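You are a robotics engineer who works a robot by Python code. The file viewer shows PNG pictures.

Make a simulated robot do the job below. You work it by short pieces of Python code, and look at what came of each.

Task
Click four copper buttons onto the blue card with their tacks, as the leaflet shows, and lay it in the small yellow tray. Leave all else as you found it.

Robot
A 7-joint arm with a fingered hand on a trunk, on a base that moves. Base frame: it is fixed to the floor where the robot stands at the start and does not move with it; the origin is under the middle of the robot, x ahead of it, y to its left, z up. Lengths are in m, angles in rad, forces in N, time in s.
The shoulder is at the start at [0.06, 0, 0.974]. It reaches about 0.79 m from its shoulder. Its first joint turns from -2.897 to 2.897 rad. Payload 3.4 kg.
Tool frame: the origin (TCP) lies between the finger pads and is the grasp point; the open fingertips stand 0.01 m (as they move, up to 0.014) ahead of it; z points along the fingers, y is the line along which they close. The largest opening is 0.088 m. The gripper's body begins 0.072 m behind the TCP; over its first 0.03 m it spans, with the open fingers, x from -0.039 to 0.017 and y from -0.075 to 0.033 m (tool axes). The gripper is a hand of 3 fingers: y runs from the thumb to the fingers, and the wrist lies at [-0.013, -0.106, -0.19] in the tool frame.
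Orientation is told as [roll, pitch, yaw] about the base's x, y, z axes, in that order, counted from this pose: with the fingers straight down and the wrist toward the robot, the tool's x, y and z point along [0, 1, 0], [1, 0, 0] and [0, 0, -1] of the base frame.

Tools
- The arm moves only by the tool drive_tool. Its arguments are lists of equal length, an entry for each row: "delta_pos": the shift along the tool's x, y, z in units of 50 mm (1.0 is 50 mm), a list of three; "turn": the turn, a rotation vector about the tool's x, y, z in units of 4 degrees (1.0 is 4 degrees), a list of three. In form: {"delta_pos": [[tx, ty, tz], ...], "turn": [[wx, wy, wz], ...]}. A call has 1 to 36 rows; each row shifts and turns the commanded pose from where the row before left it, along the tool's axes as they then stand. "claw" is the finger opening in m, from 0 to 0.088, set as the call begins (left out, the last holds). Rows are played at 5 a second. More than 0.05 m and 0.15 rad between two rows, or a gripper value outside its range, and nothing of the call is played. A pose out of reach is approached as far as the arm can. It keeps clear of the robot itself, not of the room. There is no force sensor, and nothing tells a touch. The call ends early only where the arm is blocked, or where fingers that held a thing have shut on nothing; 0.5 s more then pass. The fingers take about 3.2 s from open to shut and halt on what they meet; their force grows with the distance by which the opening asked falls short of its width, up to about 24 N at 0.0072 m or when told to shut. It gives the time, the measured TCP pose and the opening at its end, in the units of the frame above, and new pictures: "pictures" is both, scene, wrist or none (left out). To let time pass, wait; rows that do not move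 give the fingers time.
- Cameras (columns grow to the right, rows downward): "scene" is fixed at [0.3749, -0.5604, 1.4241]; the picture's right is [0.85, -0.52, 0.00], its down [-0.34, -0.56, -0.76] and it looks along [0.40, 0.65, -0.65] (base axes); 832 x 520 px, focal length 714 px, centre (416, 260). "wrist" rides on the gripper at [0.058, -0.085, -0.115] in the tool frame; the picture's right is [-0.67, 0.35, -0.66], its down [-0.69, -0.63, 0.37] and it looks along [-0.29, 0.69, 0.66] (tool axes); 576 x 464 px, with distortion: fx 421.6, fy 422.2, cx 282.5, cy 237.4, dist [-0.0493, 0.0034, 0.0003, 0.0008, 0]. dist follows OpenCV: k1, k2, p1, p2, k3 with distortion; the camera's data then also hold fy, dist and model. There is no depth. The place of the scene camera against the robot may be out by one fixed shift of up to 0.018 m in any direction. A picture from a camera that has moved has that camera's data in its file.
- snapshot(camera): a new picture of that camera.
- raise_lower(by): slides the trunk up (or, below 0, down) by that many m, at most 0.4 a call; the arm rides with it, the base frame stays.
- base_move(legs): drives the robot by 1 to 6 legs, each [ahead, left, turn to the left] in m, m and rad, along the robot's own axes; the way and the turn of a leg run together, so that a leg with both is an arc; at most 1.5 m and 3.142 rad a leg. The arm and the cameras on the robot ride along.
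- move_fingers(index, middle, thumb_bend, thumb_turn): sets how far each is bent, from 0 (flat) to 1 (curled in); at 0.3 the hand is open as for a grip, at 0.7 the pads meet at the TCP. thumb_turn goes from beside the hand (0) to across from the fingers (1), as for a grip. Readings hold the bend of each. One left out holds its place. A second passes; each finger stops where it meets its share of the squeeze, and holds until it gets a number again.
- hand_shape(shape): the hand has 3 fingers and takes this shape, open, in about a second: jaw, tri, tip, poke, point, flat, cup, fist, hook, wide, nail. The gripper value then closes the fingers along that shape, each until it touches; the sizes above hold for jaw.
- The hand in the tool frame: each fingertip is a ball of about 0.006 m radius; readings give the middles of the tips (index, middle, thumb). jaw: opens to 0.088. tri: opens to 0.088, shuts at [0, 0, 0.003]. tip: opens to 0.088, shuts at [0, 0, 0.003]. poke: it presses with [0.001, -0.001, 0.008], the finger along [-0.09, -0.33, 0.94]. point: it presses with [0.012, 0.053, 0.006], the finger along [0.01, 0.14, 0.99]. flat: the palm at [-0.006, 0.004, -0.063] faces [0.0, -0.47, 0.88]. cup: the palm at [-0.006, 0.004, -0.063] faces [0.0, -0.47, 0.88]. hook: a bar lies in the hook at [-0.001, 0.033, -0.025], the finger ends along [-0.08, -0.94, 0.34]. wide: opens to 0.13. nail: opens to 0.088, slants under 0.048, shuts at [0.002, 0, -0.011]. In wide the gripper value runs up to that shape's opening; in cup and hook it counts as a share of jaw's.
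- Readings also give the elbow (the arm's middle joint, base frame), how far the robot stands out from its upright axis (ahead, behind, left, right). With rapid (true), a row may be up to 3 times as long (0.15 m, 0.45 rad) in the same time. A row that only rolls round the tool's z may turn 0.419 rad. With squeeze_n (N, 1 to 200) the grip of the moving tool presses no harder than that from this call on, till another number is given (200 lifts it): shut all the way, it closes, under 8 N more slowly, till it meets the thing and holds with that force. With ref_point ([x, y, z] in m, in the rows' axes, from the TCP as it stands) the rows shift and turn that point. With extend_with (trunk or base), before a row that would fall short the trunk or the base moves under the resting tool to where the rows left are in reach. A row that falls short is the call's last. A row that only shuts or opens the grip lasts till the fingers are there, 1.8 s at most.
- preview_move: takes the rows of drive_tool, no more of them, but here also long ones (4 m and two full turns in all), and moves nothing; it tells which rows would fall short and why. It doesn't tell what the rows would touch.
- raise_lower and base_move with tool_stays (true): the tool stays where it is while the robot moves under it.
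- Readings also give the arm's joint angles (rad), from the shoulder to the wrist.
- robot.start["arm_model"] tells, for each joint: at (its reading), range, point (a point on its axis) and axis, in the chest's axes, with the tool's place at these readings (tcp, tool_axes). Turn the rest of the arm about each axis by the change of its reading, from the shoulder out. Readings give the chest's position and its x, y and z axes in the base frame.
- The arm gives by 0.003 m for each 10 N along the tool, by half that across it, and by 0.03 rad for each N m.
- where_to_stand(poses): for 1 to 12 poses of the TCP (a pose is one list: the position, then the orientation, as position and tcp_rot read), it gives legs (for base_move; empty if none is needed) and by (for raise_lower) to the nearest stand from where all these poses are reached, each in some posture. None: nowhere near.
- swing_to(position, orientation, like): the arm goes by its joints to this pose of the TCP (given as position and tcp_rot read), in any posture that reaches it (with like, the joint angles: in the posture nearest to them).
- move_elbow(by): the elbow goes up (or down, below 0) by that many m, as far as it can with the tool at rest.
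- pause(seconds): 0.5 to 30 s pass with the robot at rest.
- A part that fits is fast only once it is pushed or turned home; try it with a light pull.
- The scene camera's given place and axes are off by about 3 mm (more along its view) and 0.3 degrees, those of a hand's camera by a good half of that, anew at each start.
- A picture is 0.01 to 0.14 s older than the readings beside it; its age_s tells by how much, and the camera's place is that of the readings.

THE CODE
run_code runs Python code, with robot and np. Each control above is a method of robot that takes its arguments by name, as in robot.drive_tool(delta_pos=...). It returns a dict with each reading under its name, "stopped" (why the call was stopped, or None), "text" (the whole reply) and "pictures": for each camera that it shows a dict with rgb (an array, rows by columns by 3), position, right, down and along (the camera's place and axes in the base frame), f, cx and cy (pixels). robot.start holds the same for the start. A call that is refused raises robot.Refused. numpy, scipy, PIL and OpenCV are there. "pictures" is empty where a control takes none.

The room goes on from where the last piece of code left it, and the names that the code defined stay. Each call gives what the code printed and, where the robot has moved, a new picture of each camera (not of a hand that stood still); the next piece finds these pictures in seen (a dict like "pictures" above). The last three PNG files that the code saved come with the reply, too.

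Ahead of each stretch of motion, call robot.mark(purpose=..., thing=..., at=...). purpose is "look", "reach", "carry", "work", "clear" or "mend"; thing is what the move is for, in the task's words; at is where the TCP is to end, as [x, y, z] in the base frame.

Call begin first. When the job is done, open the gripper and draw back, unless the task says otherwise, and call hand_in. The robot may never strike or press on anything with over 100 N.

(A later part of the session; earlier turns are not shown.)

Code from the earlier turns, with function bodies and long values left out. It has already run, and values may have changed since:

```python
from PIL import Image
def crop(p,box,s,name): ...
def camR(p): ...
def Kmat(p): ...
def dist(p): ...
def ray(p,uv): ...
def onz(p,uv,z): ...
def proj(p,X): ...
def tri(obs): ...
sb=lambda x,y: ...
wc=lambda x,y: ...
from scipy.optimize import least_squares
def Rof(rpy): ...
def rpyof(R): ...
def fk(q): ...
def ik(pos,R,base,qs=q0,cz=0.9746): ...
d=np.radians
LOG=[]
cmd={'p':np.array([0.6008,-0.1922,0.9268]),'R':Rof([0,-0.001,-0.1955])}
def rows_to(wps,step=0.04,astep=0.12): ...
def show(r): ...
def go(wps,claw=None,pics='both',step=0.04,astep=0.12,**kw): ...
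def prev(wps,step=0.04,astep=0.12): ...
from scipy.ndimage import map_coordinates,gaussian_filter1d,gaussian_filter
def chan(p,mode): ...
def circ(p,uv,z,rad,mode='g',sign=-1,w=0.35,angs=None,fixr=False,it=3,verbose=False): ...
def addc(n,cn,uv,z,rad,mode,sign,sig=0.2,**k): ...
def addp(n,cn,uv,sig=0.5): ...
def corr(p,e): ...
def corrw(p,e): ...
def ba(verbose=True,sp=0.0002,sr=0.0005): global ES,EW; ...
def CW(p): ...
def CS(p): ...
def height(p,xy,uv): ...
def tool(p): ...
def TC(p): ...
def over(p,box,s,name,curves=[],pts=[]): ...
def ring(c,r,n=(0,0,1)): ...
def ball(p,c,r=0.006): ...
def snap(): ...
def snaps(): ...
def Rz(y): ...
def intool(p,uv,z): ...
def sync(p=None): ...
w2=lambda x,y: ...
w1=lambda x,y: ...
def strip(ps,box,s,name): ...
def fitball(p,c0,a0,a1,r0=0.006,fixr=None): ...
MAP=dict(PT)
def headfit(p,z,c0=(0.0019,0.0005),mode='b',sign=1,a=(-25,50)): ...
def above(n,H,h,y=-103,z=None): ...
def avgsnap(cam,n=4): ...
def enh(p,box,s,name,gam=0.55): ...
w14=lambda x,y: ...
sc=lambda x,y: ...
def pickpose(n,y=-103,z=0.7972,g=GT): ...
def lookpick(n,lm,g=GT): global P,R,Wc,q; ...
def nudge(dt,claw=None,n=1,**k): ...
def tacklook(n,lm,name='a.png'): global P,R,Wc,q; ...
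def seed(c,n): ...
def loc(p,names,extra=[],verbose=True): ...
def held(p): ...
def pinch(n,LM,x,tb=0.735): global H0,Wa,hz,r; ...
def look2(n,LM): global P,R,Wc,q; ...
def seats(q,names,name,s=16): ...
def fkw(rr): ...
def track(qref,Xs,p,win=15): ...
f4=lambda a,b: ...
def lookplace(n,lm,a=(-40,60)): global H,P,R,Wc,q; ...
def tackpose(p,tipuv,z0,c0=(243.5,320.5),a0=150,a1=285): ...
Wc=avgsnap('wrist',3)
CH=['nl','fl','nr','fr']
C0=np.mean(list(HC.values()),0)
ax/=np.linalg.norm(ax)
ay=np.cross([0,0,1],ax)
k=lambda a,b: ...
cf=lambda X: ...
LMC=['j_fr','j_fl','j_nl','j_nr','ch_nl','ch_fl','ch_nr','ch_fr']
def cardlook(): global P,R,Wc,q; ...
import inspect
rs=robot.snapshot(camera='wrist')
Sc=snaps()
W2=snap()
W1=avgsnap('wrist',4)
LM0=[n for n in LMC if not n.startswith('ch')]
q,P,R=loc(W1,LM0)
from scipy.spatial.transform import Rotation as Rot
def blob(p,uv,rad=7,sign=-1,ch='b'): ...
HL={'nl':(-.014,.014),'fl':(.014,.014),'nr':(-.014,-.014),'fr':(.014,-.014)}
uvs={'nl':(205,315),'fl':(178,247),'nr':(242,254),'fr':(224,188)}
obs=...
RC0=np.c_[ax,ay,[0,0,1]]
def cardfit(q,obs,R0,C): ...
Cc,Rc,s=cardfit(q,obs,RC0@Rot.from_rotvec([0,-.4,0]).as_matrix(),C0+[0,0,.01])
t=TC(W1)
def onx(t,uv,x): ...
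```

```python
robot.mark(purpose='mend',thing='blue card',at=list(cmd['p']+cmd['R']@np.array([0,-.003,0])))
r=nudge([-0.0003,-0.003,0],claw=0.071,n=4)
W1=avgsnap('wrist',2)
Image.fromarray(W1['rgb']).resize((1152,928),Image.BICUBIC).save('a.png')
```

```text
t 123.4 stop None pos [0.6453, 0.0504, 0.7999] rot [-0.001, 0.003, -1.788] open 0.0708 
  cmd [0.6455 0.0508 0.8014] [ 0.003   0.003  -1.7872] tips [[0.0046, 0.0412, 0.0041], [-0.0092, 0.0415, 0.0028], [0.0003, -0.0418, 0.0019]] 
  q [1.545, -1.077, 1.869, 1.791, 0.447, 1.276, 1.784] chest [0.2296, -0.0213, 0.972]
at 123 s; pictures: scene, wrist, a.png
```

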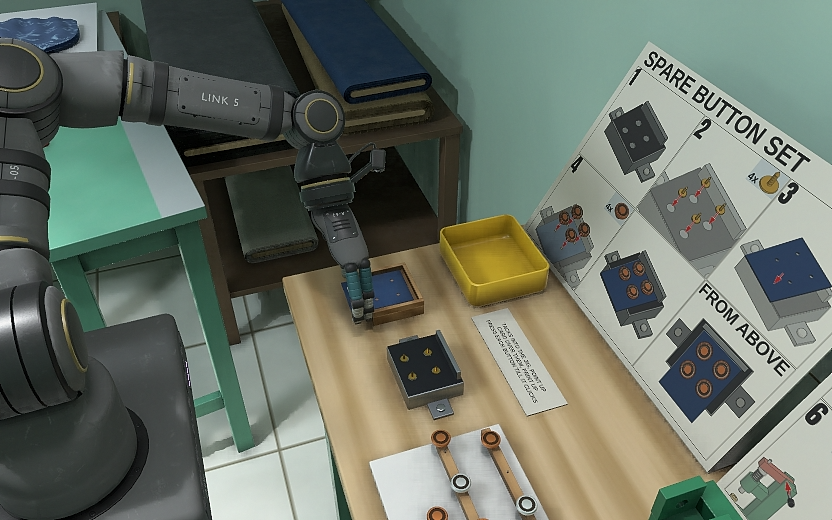

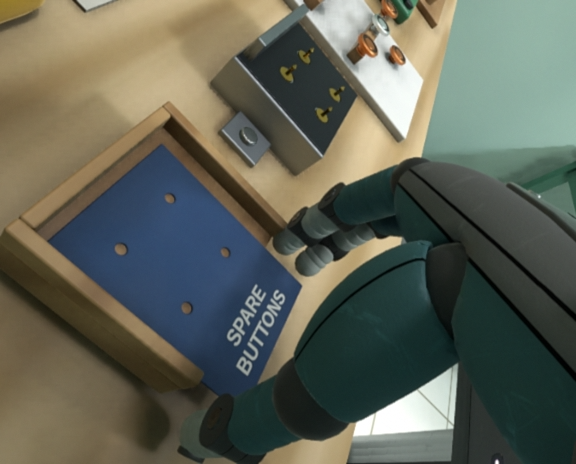

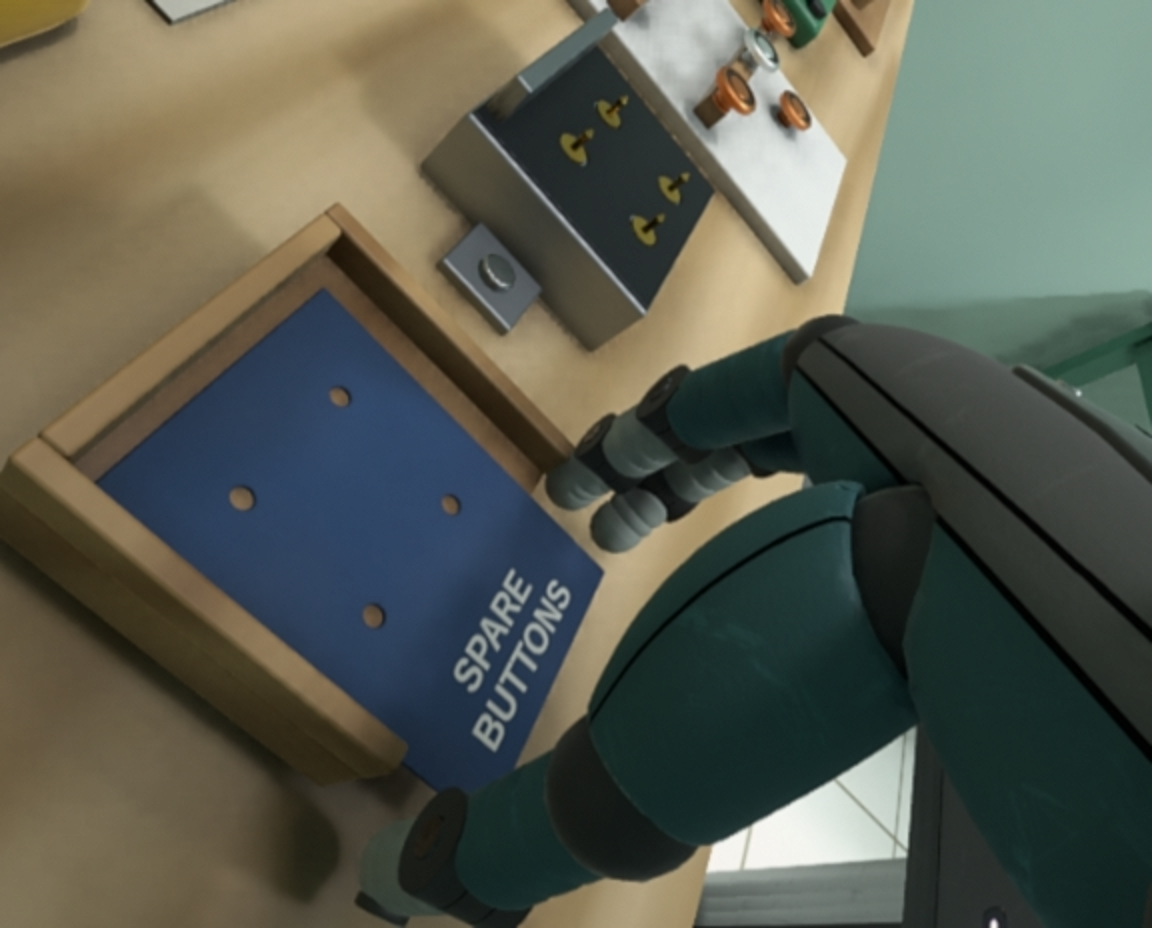

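```python
W1=avgsnap('wrist',4)
q,P,R=loc(W1,LM0)
uvs={'nl':(186.5,307.5),'fl':(121,249),'nr':(225,252),'fr':(169.5,198)}
H={}
for k in uvs:
    u,c,rr=circ(q,uvs[k],.7971,.0017,'r',-1,w=.6,it=2);H[k]=c;uvs[k]=u;print(k,u,cf(c),rr)
print('pitch',[np.linalg.norm(H[a]-H[b]).round(5) for a,b in [('nl','fl'),('nr','fr'),('nl','nr'),('fl','fr')]])
print('corner nr',cf(onz(q,(301.5,286),.7971)),'fr',cf(onz(q,(161.5,144),.7971)))
fw=P+(np.array(r['fingertips'])+[.0005,.0007,.0012])@R.T
print('tips on card',[(cf(x),round((x[2]-.7967)*1e3,1)) for x in fw])
print('holder edge',cf(onz(q,(265.5,243.5),.7963)), 'wall top end',cf(onz(q,(203,372),.8025)),cf(onz(q,(287,222),.8025)))
t=TC(W1)
for n,uv,x in [('i tip',(287.3,240),.0052),('m tip',(309.5,261.3),-.009),('t tip',(203,436),.001)]:
    X=onx(t,uv,x);print(n,(X*1e3).round(1),cf(P+R@X),((P+R@X)[2]-.7967)*1e3)
over(q,(150,190,370,464),4,'a.png',[ball(q,x,rr) for x,rr in zip(fw,(.0057,.0057,.00635))])
```

```text
loc [0.6447 0.052  0.8013] [-0.0016  0.0065 -1.7874] res [0.12 0.17 0.34 0.04] minus cmd [-0.79  1.25 -0.08]
nl [185.8283 307.7437] [-13.7  18. ] 0.0017661178506657301
fl [120.1722 248.9605] [14.4 17.6] 0.0018022433431325287
nr [224.4055 252.1986] [-14.1 -10. ] 0.0016910797067834957
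fr [169.1026 198.2332] [ 14.  -10.5] 0.001717197749421353
pitch [np.float64(0.02814), np.float64(0.0281), np.float64(0.02807), np.float64(0.02809)]
corner nr [-50.4 -25.5] fr [ 29.5 -26.7]
tips on card [(array([-34.5, -37. ]), np.float64(-1.0)), (array([-48.3, -37.3]), np.float64(0.3)), (array([-38.5,  45.9]), np.float64(1.8))]
holder edge [-26.9 -29. ] wall top end [-28.   33.9] [-27.9 -40.9]
i tip [ 5.2 43.6  3.7] [-34.4 -38.8] 0.577637253870944
m tip [-9.  43.8  3.3] [-48.6 -38.9] 1.0386814703861047
t tip [  1.  -43.7   0.2] [-38.3  48.6] 4.716836693502757
at 123 s; pictures: a.png
```

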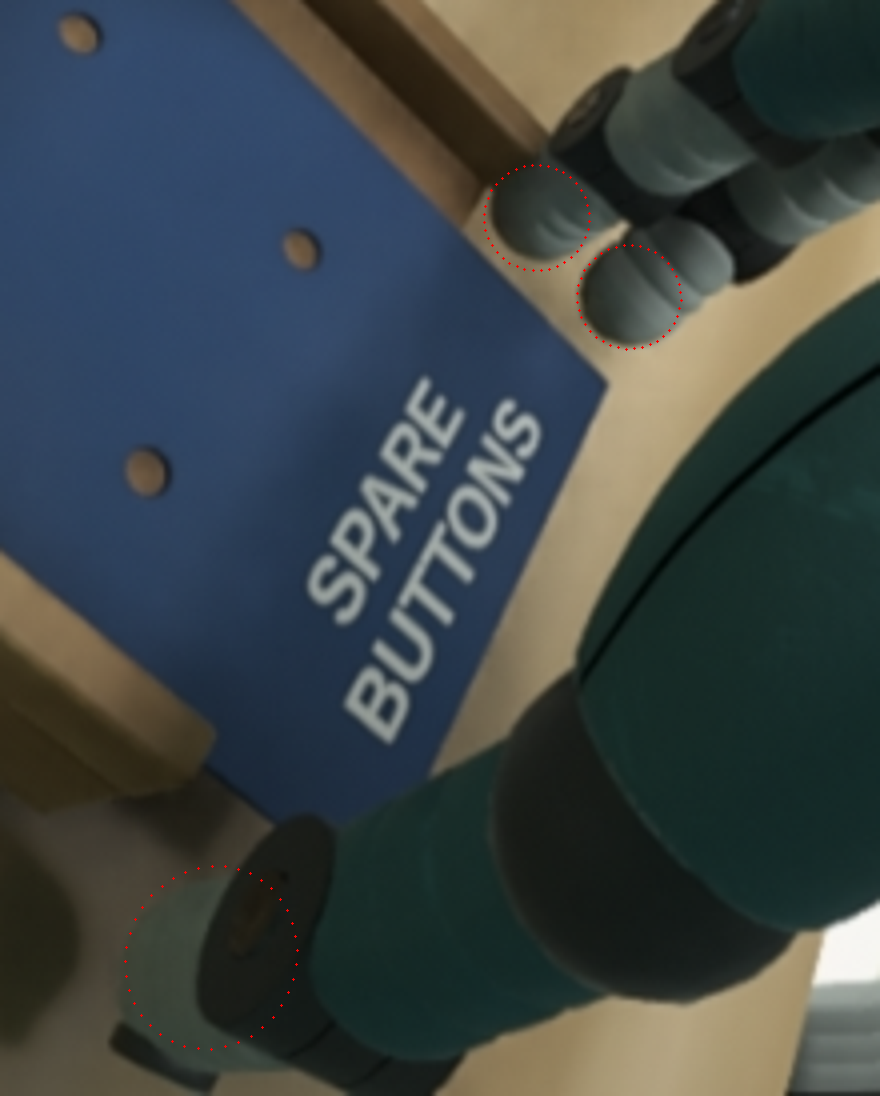

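```python
robot.mark(purpose='reach',thing='blue card',at=list(cmd['p']+cmd['R']@np.array([0,0,.0045])))
r=nudge([0.0,0.0,0.0045],claw=0.066,n=1)
W1=avgsnap('wrist',3)
for k in H: MAP['ch_'+k]=H[k]
fw=cardlook()
```

```text
t 124.2 stop None pos [0.6445, 0.0495, 0.7963] rot [-0.001, 0.003, -1.788] open 0.063 
  cmd [0.6455 0.0508 0.7969] [ 0.003   0.003  -1.7872] tips [[0.0048, 0.0381, 0.0033], [-0.0093, 0.0379, 0.0029], [0.0006, -0.0367, 0.0031]] 
  q [1.548, -1.084, 1.878, 1.792, 0.452, 1.267, 1.785] chest [0.2296, -0.0212, 0.972]
loc [0.6446 0.0524 0.7971] [-0.0006  0.0052 -1.7866] res [0.25 0.32 0.26 0.12 0.81 0.61 0.85 0.71] minus cmd [-0.95  1.62  0.25]
tips on card [(array([-34.5, -33.6]), np.float64(-4.3)), (array([-48.6, -33.4]), np.float64(-3.9)), (array([-38.5,  41.2]), np.float64(-3.7))]
at 124 s; pictures: scene, wrist, a.png
```

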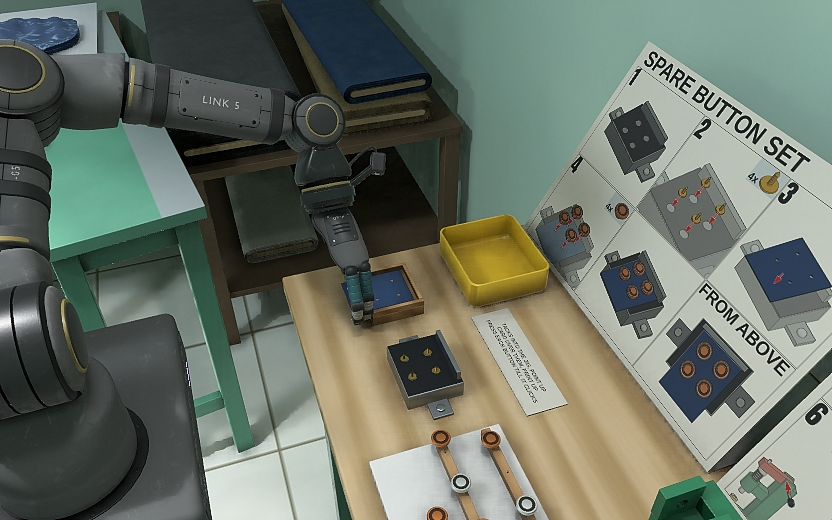

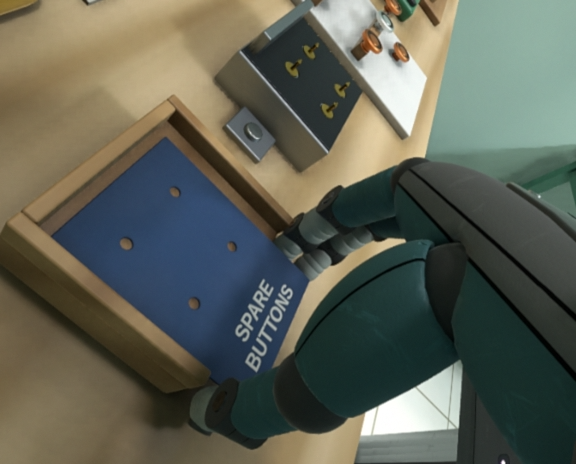

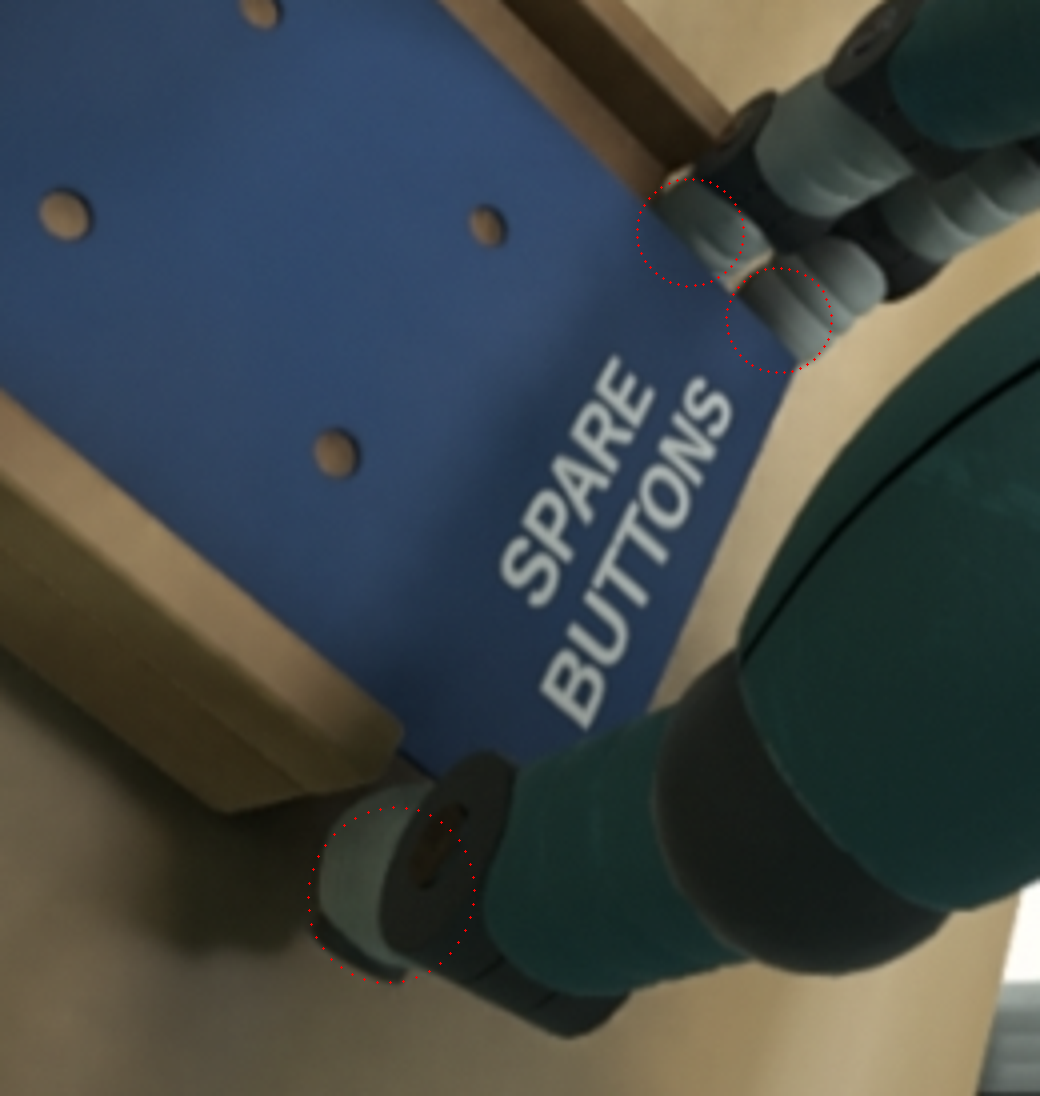

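```python
r=nudge([0,0,0],claw=0.055,n=3,squeeze_n=2)
def cardobs(p,Cc,Rc,q,rad=8):
    obs=[]
    for k in HL:
        u=proj(q,Cc+Rc@np.r_[HL[k],0])
        try:
            u=blob(p,u,rad+3);u=blob(p,u,rad+2)
            obs.append((np.r_[HL[k],0],u))
        except Exception as e: print('fail',k)
    return obs
W1=snap()
over(W1,(110,190,370,464),4,'a.png')
```

```text
t 125.9 stop None pos [0.6445, 0.0494, 0.7965] rot [-0.001, 0.003, -1.788] open 0.0545 
  cmd [0.6455 0.0508 0.7969] [ 0.003   0.003  -1.7872] tips [[0.0043, 0.0354, 0.0035], [-0.0089, 0.034, 0.0032], [0.0007, -0.034, 0.0013]] 
  q [1.548, -1.084, 1.878, 1.792, 0.452, 1.267, 1.785] chest [0.2295, -0.0213, 0.972]
at 126 s; pictures: scene, wrist, a.png
```

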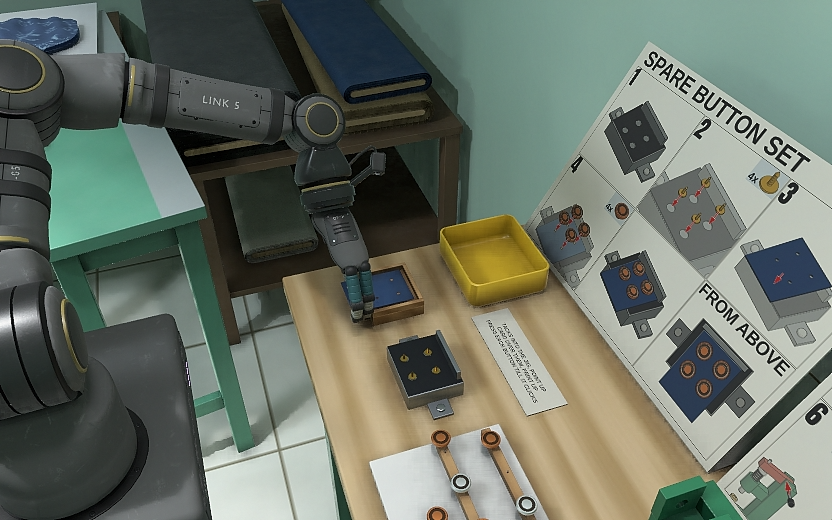

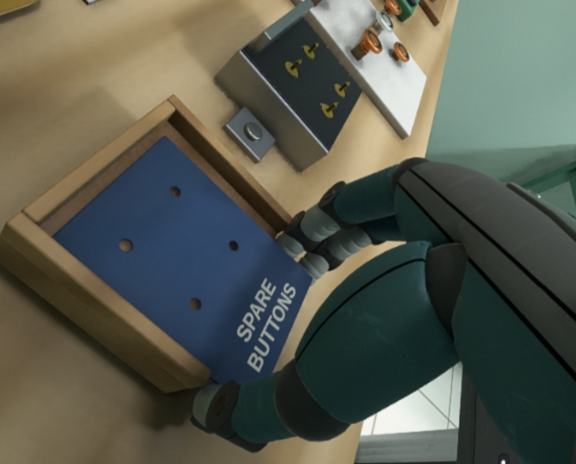

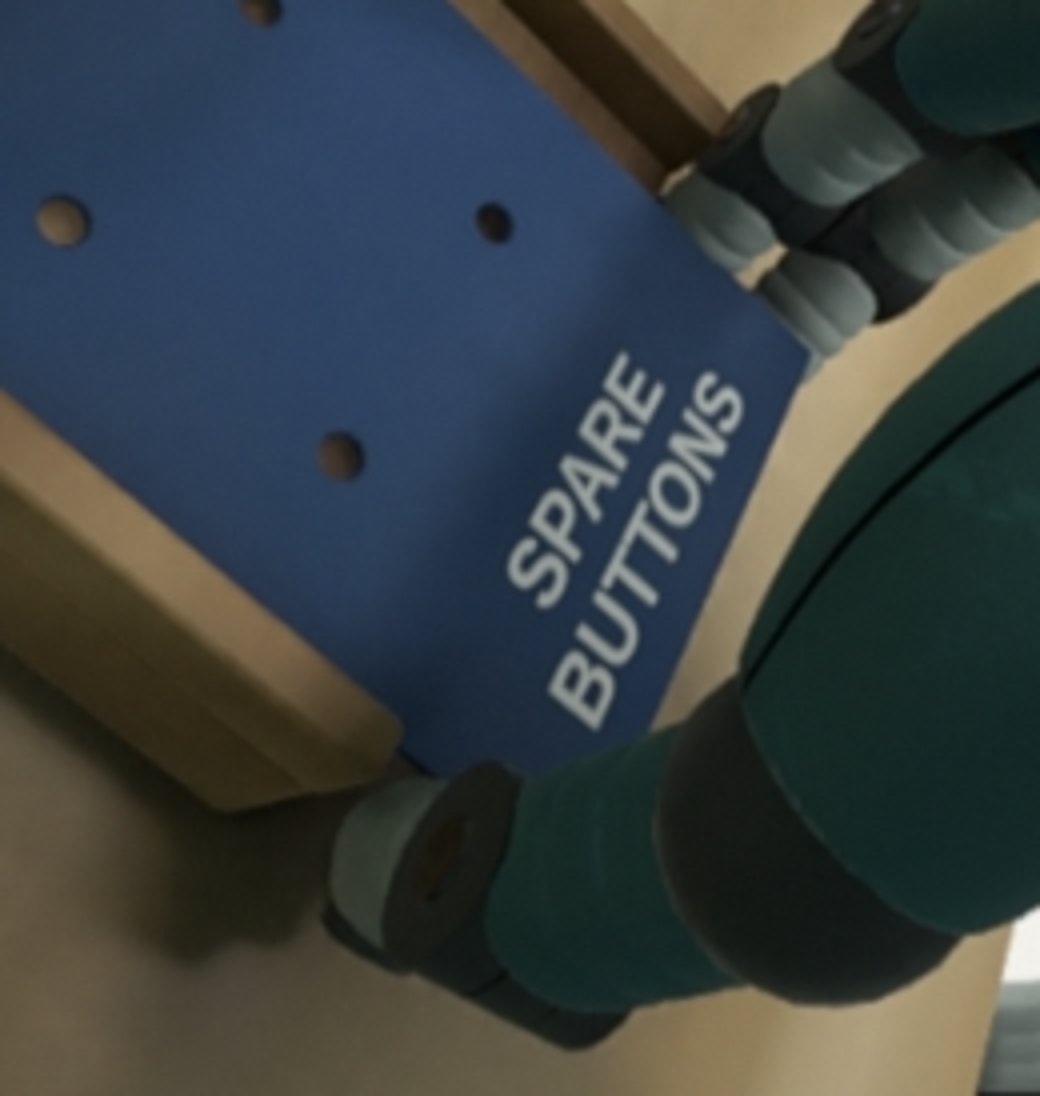

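```python
def cardmodel():
    pts=[];nr=[];kind=[]
    for k in HL:
        for a in np.linspace(0,2*np.pi,20,endpoint=False):
            u=np.array([np.cos(a),np.sin(a),0]);pts.append(np.r_[HL[k],0]+.0018*u);nr.append(-u);kind.append(0)
    for s_ in np.arange(-.027,.0271,.002):
        pts.append([.03,s_,0]);nr.append([1,0,0]);kind.append(1)
        pts.append([-.05,s_,0]);nr.append([-1,0,0]);kind.append(2)
    for s_ in np.arange(-.047,.0271,.002):
        pts.append([s_,.03,0]);nr.append([0,1,0]);kind.append(3)
        pts.append([s_,-.03,0]);nr.append([0,-1,0]);kind.append(4)
    return np.array(pts,float),np.array(nr,float),np.array(kind)
CM=cardmodel()
def cardedge(q,C,Rc,skip=(),w=4,it=4,verbose=True,th=.0008):
    a=q['rgb'].astype(float);I=a[...,2]-a[...,0]
    pts,nr,kind=CM;m=~np.isin(kind,skip);pts,nr,kind=pts[m],nr[m],kind[m]
    for i in range(it):
        cam=Rc.T@(q['position']-C)
        pp=pts.copy();face=((cam-pts)*nr).sum(1)>0;pp[face,2]=-th   # silhouette on the lower edge where the wall is seen
        U=proj(q,C+pp@Rc.T);tg=np.cross(nr,[0,0,1]);T=proj(q,C+(pp+1e-4*tg)@Rc.T)-U;T/=np.linalg.norm(T,axis=1)[:,None]
        N=np.c_[-T[:,1],T[:,0]];O=proj(q,C+(pp+1e-4*nr)@Rc.T)-U;N*=np.sign((N*O).sum(1))[:,None]
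        ww=w if i<it-1 else 2
        ss=np.arange(-ww-2,ww+2.01,.1);keep=[];E=[]
        for j in range(len(U)):
            L=U[j]+ss[:,None]*N[j]
            if L.min()<0 or L[:,0].max()>I.shape[1]-1 or L[:,1].max()>I.shape[0]-1:continue
            v=map_coordinates(I,[L[:,1],L[:,0]],order=1);g=-gaussian_filter1d(v,7,order=1,mode='nearest')*10;g[:20]=0;g[-20:]=0;k=g.argmax()
            if 20<k<len(ss)-21 and g[k]>4 and v[k-20]>15:keep.append(j);E.append(L[k])
        keep=np.array(keep);E=np.array(E)
        f=lambda e:((proj(q,C+e[:3]+pp[keep]@(Rc@Rot.from_rotvec(e[3:6]).as_matrix()).T)-E)*N[keep]).sum(1)+e[6]
        s=least_squares(f,np.zeros(7),x_scale=[1e-3]*3+[.02]*3+[1],loss='cauchy',f_scale=.4 if i else 1.5)
        C=C+s.x[:3];Rc=Rc@Rot.from_rotvec(s.x[3:6]).as_matrix()
    if verbose:print('  cardfit n',np.bincount(kind[keep],minlength=5),'mad',np.median(abs(s.fun)).round(2),'bias',s.x[6].round(2),'med',[np.median(s.fun[kind[keep]==k]).round(2) for k in range(5) if (kind[keep]==k).any()])
    return C,Rc
def cardcurves(C,Rc):return [C+CM[0]@Rc.T]
W1=avgsnap('wrist',4)
q,P,R=loc(W1,LM0)
Cc=np.mean(list(H.values()),0);Rc=RC0.copy()
Cc,Rc,s=cardfit(q,cardobs(W1,Cc,Rc,q),Rc,Cc)
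Cc,Rc=cardedge(q,Cc,Rc,skip=(3,))
print(cf(Cc),(Cc[2]-.7971)*1e3,np.degrees(Rot.from_matrix(RC0.T@Rc).as_rotvec()))
Ct,Rt=R.T@(Cc-P),R.T@Rc;print('in tool',Ct,Rt)
over(q,(30,120,330,420),3.5,'a.png',cardcurves(Cc,Rc))
```

```text
loc [0.6447 0.0525 0.7974] [-0.0012  0.0067 -1.7875] res [0.36 0.05 0.3  0.08] minus cmd [-0.82  1.7   0.53]
  cardfit n [80 27 22  0 38] mad 0.14 bias -0.56 med [np.float64(0.03), np.float64(-0.04), np.float64(0.07), np.float64(0.06)]
[0.5 5.2] 2.8681149016416274 [-1.1848  1.0046  0.6371]
in tool [ 0.0401 -0.0001 -0.0026] [[ 0.9998 -0.0148  0.0162]
 [-0.0144 -0.9995 -0.0275]
 [ 0.0166  0.0273 -0.9995]]
at 126 s; pictures: a.png
```

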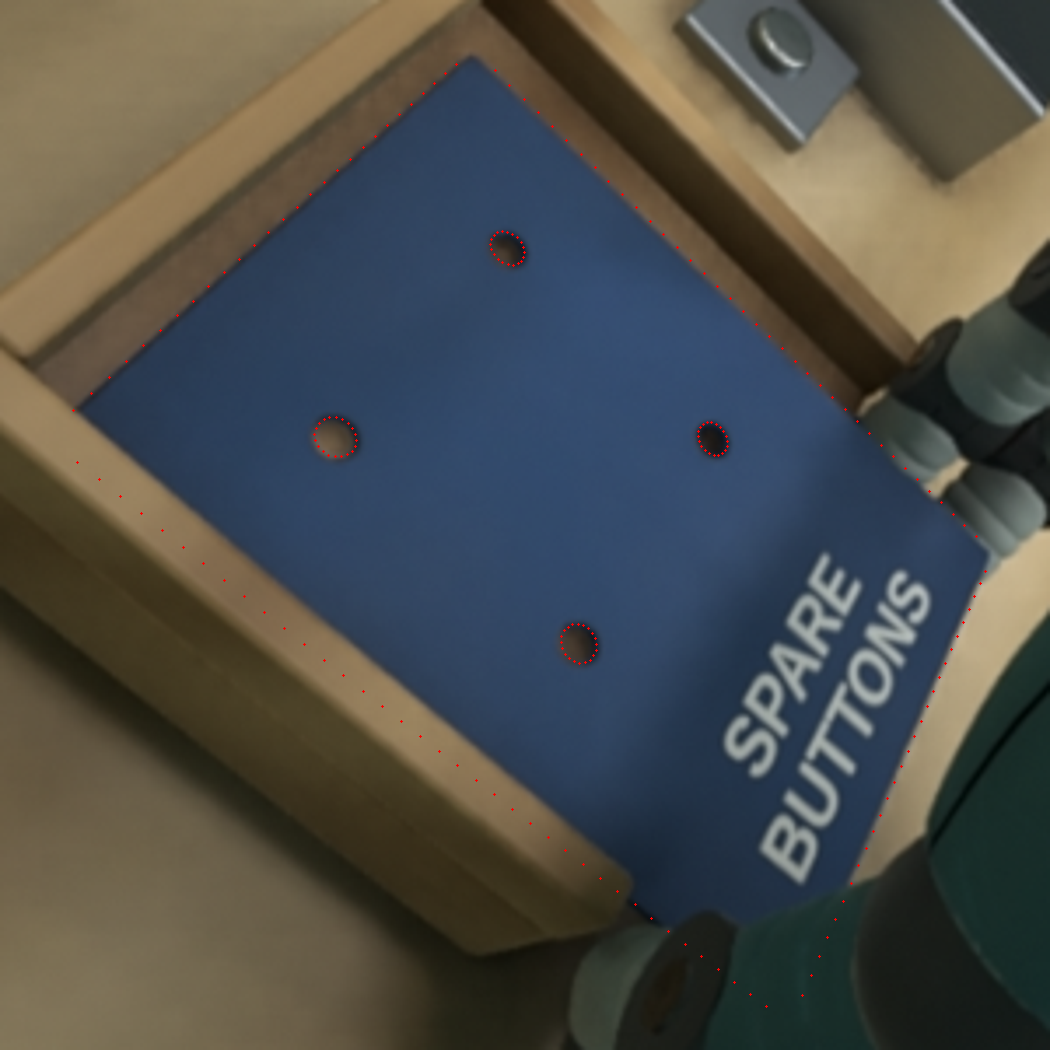

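```python
q0,P0,R0=loc(Wc,LM0)
Cb,Rb=cardedge(q0,np.mean(list(H.values()),0),RC0,skip=(3,))
print('flat ref',cf(Cb),(Cb[2]-.7971)*1e3,np.degrees(Rot.from_matrix(RC0.T@Rb).as_rotvec()))
JC=np.mean([MAP['j_'+k] for k in CH],0);print(JC,cf(JC))
robot.mark(purpose='carry',thing='blue card',at=list(JC-0.04*ax+[0,0,-.001]))
p1=cmd['p']+[0,0,.008];p2=cmd['p']+[0,0,.02]-.003*ay;p3=cmd['p']+[0,0,.028]-.02*ay;p4=cmd['p']+[0,0,.028]-.07*ay-.008*ax
r=go([(p1,None),(p2,None),(p3,None),(p4,None,.03)],pics=None)
W1=snap()
Image.fromarray(W1['rgb']).resize((1152,928),Image.BICUBIC).save('a.png')
```

```text
loc [0.6447 0.0524 0.7975] [-0.0016  0.0069 -1.7871] res [0.17 0.18 0.38 0.1 ] minus cmd [-0.82  1.63  0.57]
  cardfit n [80 28 21  0 38] mad 0.1 bias -0.6 med [np.float64(0.05), np.float64(-0.05), np.float64(0.01), np.float64(-0.01)]
flat ref [0.5 4.4] 1.8748852433934093 [0.0382 0.2331 0.0116]
[ 0.6536 -0.0934  0.8033] [   0.1 -135.4]
t 127.4 stop None pos [0.6246, -0.0163, 0.8263] rot [-0.002, 0.005, -1.786] open 0.0542 
  cmd [ 0.6229 -0.0159  0.8249] [-0.0048 -0.0037 -0.0001] tips [[0.004, 0.0337, 0.0028], [-0.0089, 0.034, 0.0032], [0.0007, -0.034, 0.0013]] 
  q [1.515, -0.962, 1.756, 2.002, 0.36, 1.152, 1.66] chest [0.2296, -0.0214, 0.9724]
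at 127 s; pictures: scene, wrist, a.png
```

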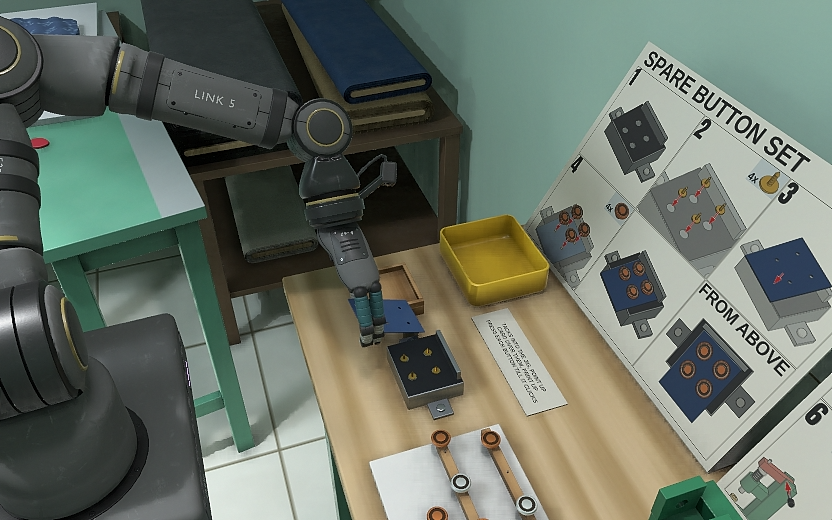

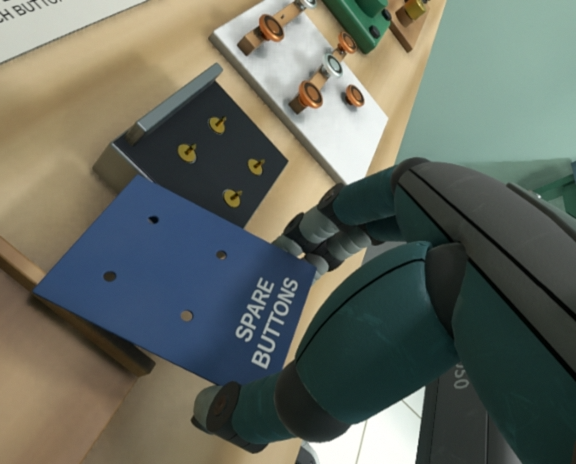

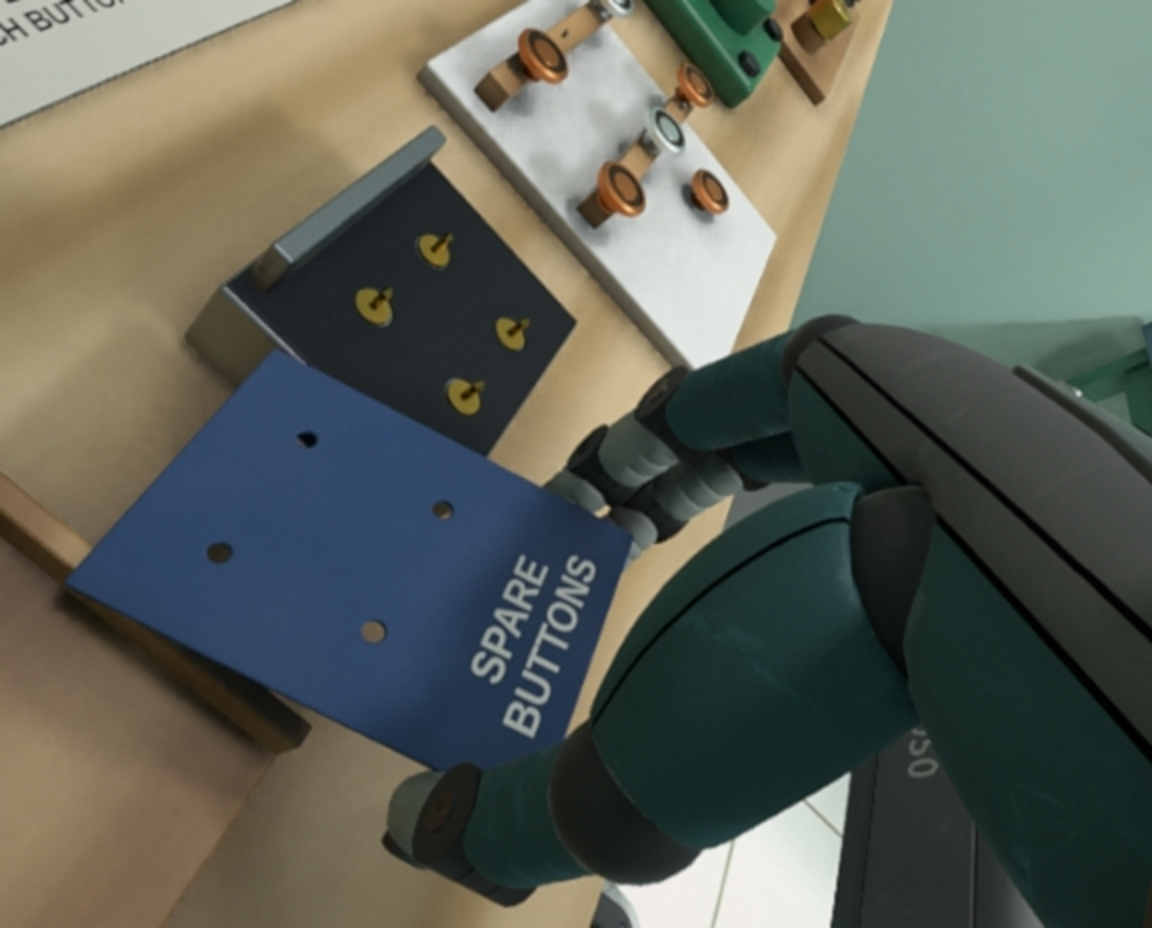

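```python
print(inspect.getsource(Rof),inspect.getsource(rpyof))
R0=np.array([[0,1,0],[1,0,0],[0,0,-1.]]);print(rpyof(cmd['R']))
Wp=W1
W1=avgsnap('wrist',3)
q,P,R=loc(W1,LM0+['b1','b2','b3','s1'])
uvs={'nl':(186.5,315.5),'fl':(109.5,276),'nr':(221.5,255),'fr':(153.5,219)}
obs=[(np.r_[HL[k],0],np.array(uvs[k])) for k in HL]+[(np.array([.03,.03,0]),np.array([33.5,290.])),(np.array([.03,-.03,0]),np.array([138,174.5])),(np.array([-.05,-.03,0]),np.array([316,267]))]
Cc,Rc,s=cardfit(q,obs,RC0@Rot.from_rotvec([0,.3,0]).as_matrix(),P+.04*ax-[0,0,.01])
for im in (Wp,W1):
    qq=dict(q);qq['rgb']=im['rgb']
    Cc,Rc=cardedge(qq,Cc,Rc)
    print(cf(Cc),(Cc[2]-.7971)*1e3,np.degrees(Rot.from_matrix(RC0.T@Rc).as_rotvec()))
for c in [(-.05,.03),(-.05,-.03),(.03,.03),(.03,-.03),(-.038,.03),(-.034,-.03),(-.048,-.03)]:
    X=Cc+Rc@np.r_[c,0];print(c,cf(X),round((X[2]-.7971)*1e3,1),'tool',(R.T@(X-P)*1e3).round(1))
over(q,(10,140,350,440),3.2,'a.png',cardcurves(Cc,Rc))
crop(seen['scene'],(330,250,480,420),6,'b.png')
```

```text
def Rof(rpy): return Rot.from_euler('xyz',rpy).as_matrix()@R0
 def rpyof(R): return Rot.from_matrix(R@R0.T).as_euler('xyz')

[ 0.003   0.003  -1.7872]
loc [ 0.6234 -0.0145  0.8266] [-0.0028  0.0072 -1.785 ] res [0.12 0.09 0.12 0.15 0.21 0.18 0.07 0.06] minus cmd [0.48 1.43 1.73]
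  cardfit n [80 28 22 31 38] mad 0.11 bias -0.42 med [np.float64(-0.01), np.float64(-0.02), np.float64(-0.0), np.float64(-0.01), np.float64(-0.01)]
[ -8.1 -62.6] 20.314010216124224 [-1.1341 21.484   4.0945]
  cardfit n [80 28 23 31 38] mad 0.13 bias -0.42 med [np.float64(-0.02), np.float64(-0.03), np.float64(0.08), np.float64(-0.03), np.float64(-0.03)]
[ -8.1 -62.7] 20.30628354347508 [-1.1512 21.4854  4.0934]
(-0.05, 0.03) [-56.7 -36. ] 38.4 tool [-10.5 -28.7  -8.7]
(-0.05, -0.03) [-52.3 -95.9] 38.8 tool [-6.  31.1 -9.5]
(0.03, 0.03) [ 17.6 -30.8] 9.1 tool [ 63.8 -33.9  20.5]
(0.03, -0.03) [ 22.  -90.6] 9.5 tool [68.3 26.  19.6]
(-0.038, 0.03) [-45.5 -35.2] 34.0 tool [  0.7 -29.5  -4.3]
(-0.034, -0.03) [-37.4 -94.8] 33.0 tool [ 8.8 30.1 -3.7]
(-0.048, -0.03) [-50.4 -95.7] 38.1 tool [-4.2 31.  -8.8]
at 127 s; pictures: a.png, b.png
```

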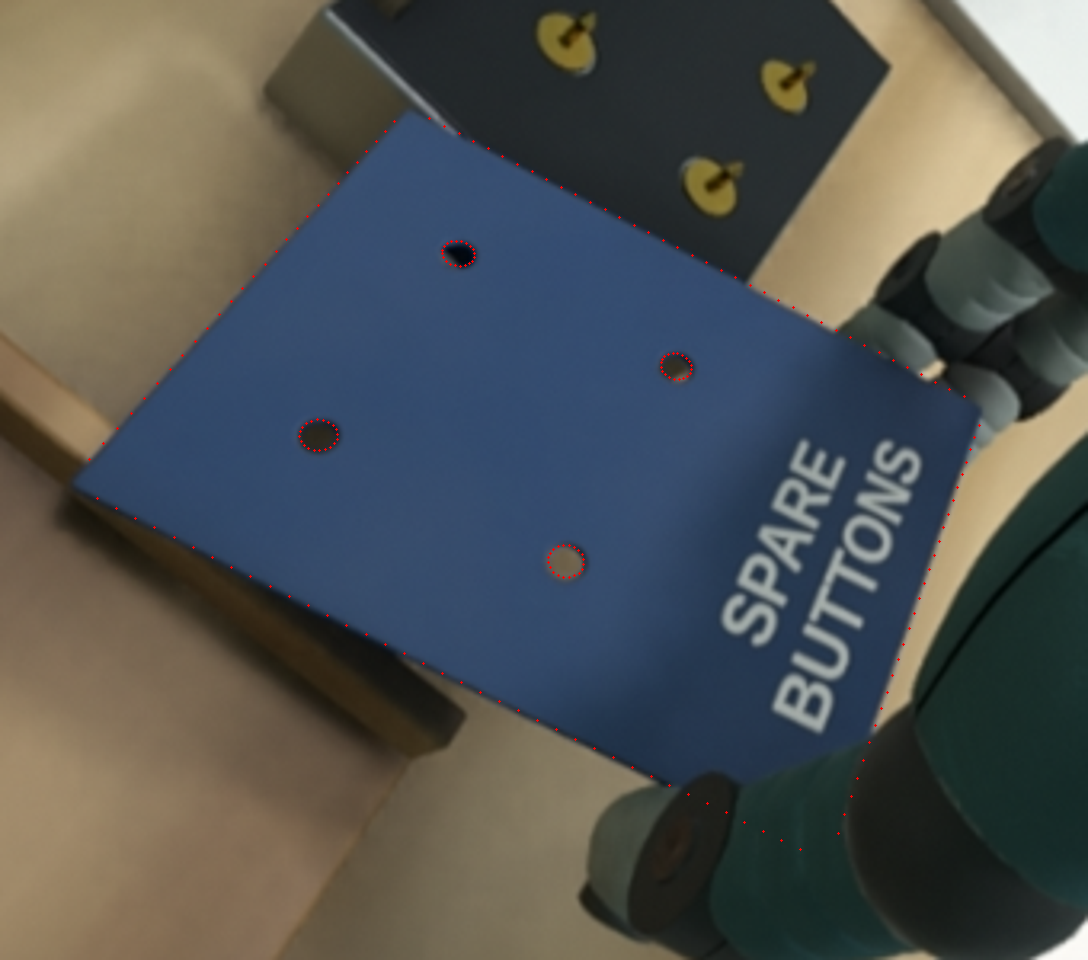

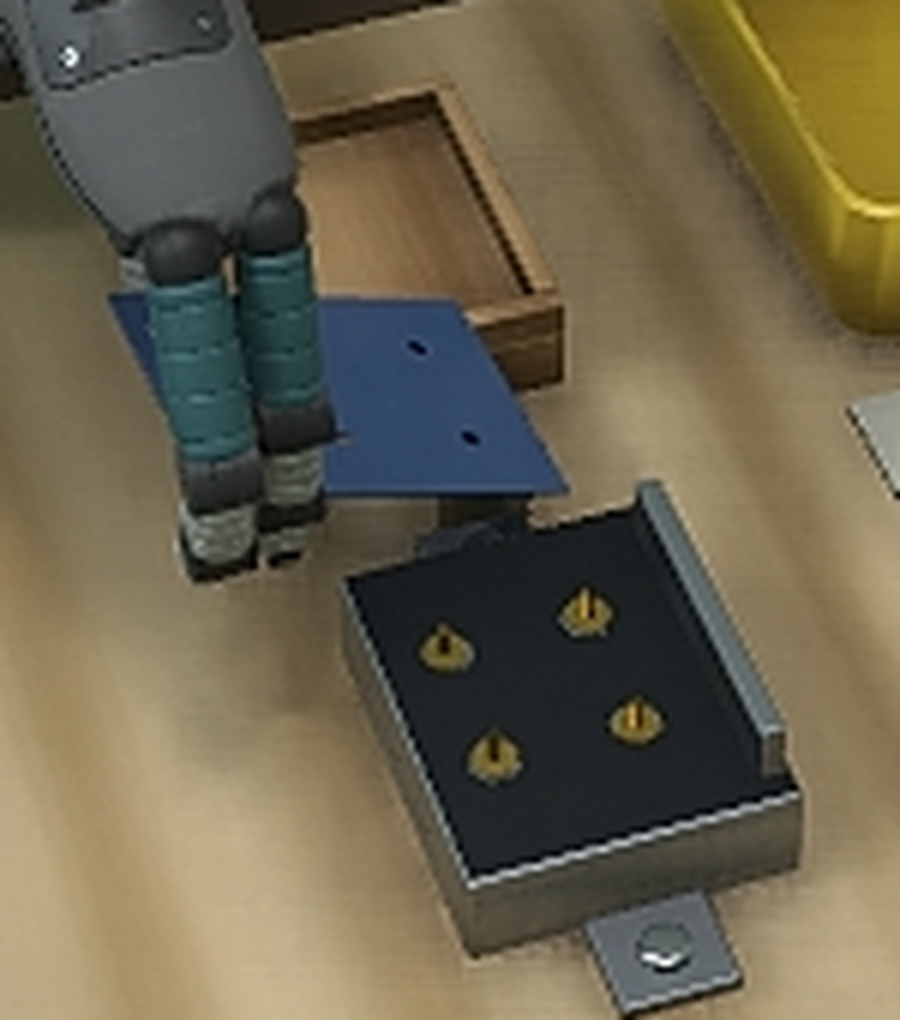

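```python
Ct,Rt=R.T@(Cc-P),R.T@Rc
def cardin(names,extra=[],skip=(),n=3):
    global W1,q,P,R,Cc,Rc,Ct,Rt
    W1=avgsnap('wrist',n);q,P,R=loc(W1,names,extra)
    Cc,Rc=cardedge(q,P+R@Ct,R@Rt,skip=skip,w=6,it=5)
    Ct2,Rt2=R.T@(Cc-P),R.T@Rc
    print('slip in hand',((Ct2-Ct)*1e3).round(2),np.degrees(Rot.from_matrix(Rt.T@Rt2).as_rotvec()).round(2))
    Ct,Rt=Ct2,Rt2
    print('card',cf(Cc),round((Cc[2]-.7971)*1e3,1),np.degrees(Rot.from_matrix(RC0.T@Rc).as_rotvec()).round(2))
Rfin=RC0@Rt.T@R.T@cmd['R'];print(np.degrees(rpyof(Rfin)))
pfin=JC+[0,0,.02]-RC0@Rt.T@Ct
prev([(pfin,Rfin),(pfin-[0,0,.02],Rfin)])
rv=Rot.from_matrix(Rfin@cmd['R'].T).as_rotvec()
Rm=Rot.from_rotvec(rv*.33).as_matrix()@cmd['R']
r=go([(cmd['p']+.004*ay,Rm)],pics=None,astep=.07)
cardin(LM0+['b1','b3','s1'])
over(q,(10,140,350,440),3.2,'a.png',cardcurves(Cc,Rc))
```

```text
[  21.6014    2.1097 -106.1105]
5 every row is in reach
fingertips at the last pose, as now bent (base frame): [[0.611, -0.12, 0.796], [0.599, -0.116, 0.791], [0.625, -0.053, 0.797]]
t 128.3 stop None pos [0.6239, -0.0138, 0.8257] rot [0.121, 0.009, -1.808] open 0.0539 
  cmd [ 0.6237 -0.012   0.8249] [ 0.1266  0.0114 -1.8099] tips [[0.004, 0.0337, 0.0028], [-0.0089, 0.034, 0.0032], [0.0007, -0.034, 0.0013]] 
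  q [1.417, -0.988, 1.71, 2.073, 0.393, 1.075, 1.749] chest [0.2296, -0.0214, 0.9724]
loc [ 0.624  -0.0108  0.8264] [ 0.1232  0.0121 -1.8085] res [0.11 0.04 0.09 0.14 0.2  0.12 0.15] minus cmd [0.28 1.18 1.5 ]
  cardfit n [80 28 25 31 38] mad 0.13 bias -0.37 med [np.float64(-0.06), np.float64(0.04), np.float64(-0.05), np.float64(-0.07), np.float64(0.03)]
slip in hand [-1.62  0.17  3.96] [-0.02  7.11 -0.05]
card [ -8.4 -60. ] 20.8 [-1.14 21.37  2.55]
at 128 s; pictures: scene, wrist, a.png
```

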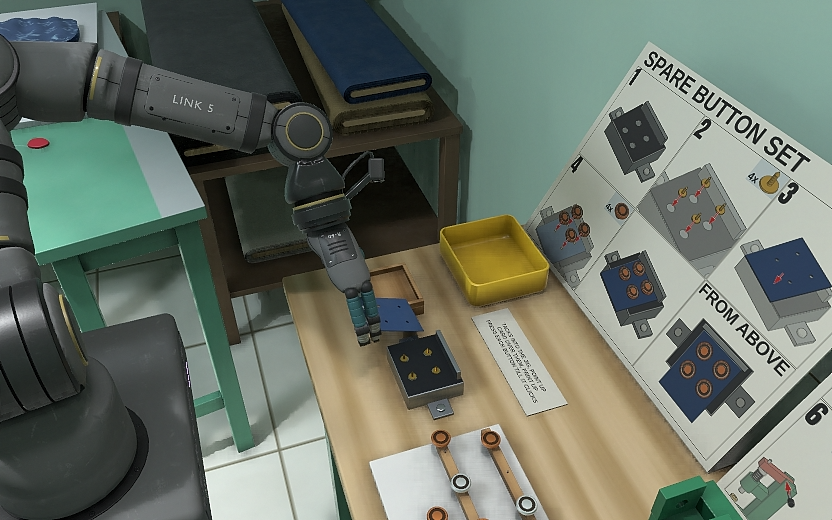

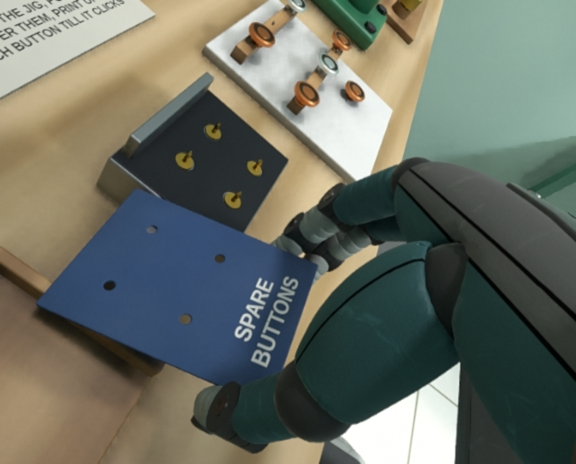

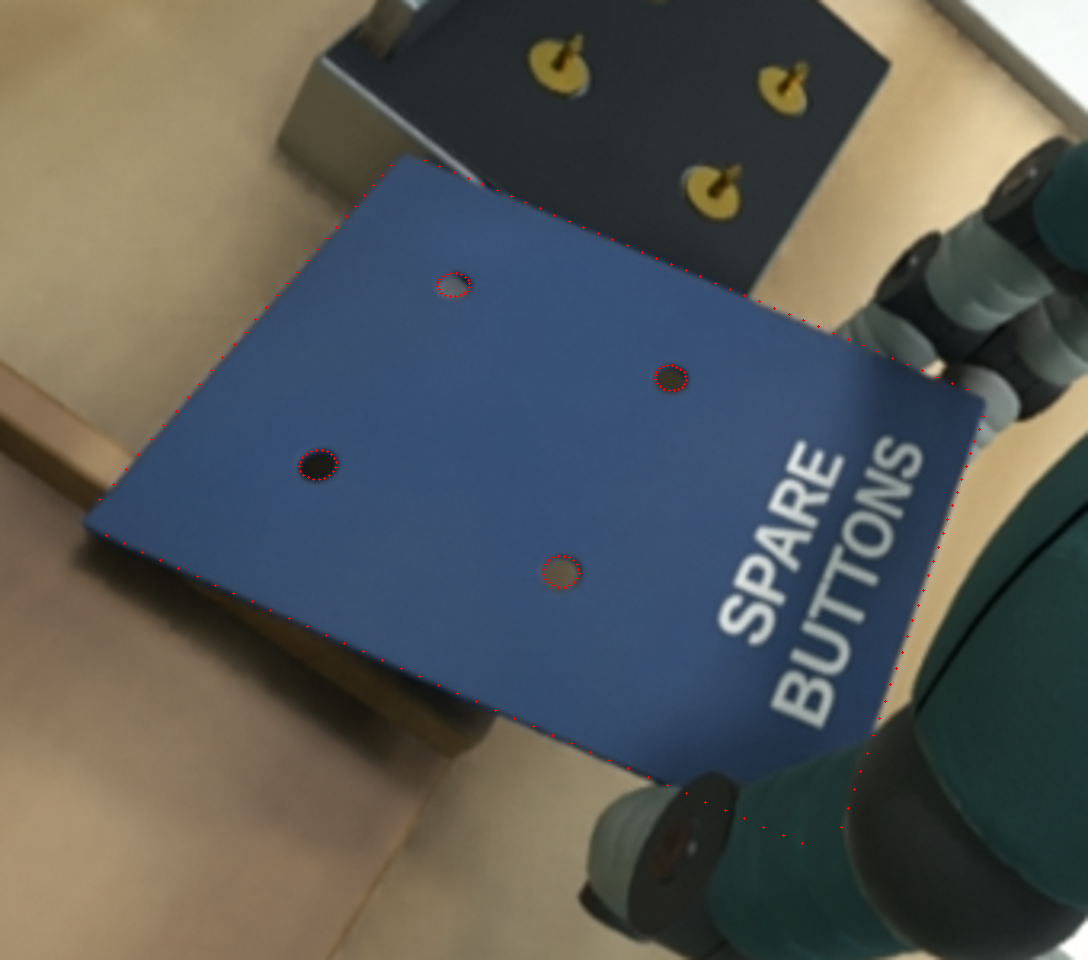

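```python
def cw(a,b,z):
    X=C0+a*1e-3*ax+b*1e-3*ay;X[2]=z;return X
off=np.array([0,.0013,.001])
Rb_=Rof([.003,.003,d(-104.5)])
tg=cw(-45.5,-.7,.7975)-off
robot.mark(purpose='mend',thing='blue card',at=list(tg))
r=go([(cw(-45.5,-35,.816)-off,Rb_),(cw(-45.5,-8,.808)-off,None,.02),(cw(-45.5,-.7,.806)-off,None),(cw(-45.5,-.7,.802)-off,None),(tg,None)],pics=None,astep=.07)
Ct=np.array([.0405,-.002,-.002]);Rt=np.diag([1.,-1,-1])@Rot.from_rotvec([0,.05,.05]).as_matrix()
cardin(LM0,skip=(3,))
over(q,(10,110,350,440),3.2,'a.png',cardcurves(Cc,Rc))
print([ (l[0]['shape'],l[0]['bend'],l[0]['fingertips'][1]) for l in LOG[5:60:9]])
```

```text
t 130.1 stop None pos [0.637, 0.0452, 0.7967] rot [0.0, 0.004, -1.825] open 0.0539 
  cmd [0.6376 0.0466 0.7965] [ 0.003   0.003  -1.8239] tips [[0.004, 0.0337, 0.0028], [-0.0089, 0.034, 0.0032], [0.0007, -0.034, 0.0013]] 
  q [1.541, -1.072, 1.876, 1.822, 0.452, 1.269, 1.812] chest [0.2297, -0.0213, 0.9724]
loc [0.6368 0.0469 0.7962] [-0.      0.0071 -1.8267] res [0.29 0.3  0.35 0.13] minus cmd [-0.79  0.25 -0.34]
  cardfit n [80 28 24  0 38] mad 0.18 bias -0.51 med [np.float64(-0.01), np.float64(-0.06), np.float64(0.07), np.float64(-0.01)]
slip in hand [-0.31 -0.4  -1.13] [-1.09 -0.62  1.3 ]
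card [-5.8 -1.2] 2.2 [-0.59  2.21  1.75]
[('tip', [0.69, 0.97, 0.71, 1.0], [-0.0077, -0.0036, -0.045]), ('tip', [0.71, 0.94, 0.67, 1.0], [-0.0067, -0.0026, -0.041]), ('tip', [0.62, 0.93, 0.65, 1.0], [-0.0067, -0.0022, -0.0403]), ('tip', [0.64, 0.93, 0.64, 1.0], [-0.0075, -0.0031, -0.039]), ('fingers', [0.68, 0.93, 0.68, 1.0], [-0.0071, -0.0032, -0.0395]), ('tip', [0.64, 0.93, 0.64, 1.0], [-0.0072, -0.0029, -0.0391]), ('tip', [0.7, 0.95, 0.67, 1.0], [-0.0057, -0.0026, -0.0429])]
at 130 s; pictures: scene, wrist, a.png
```

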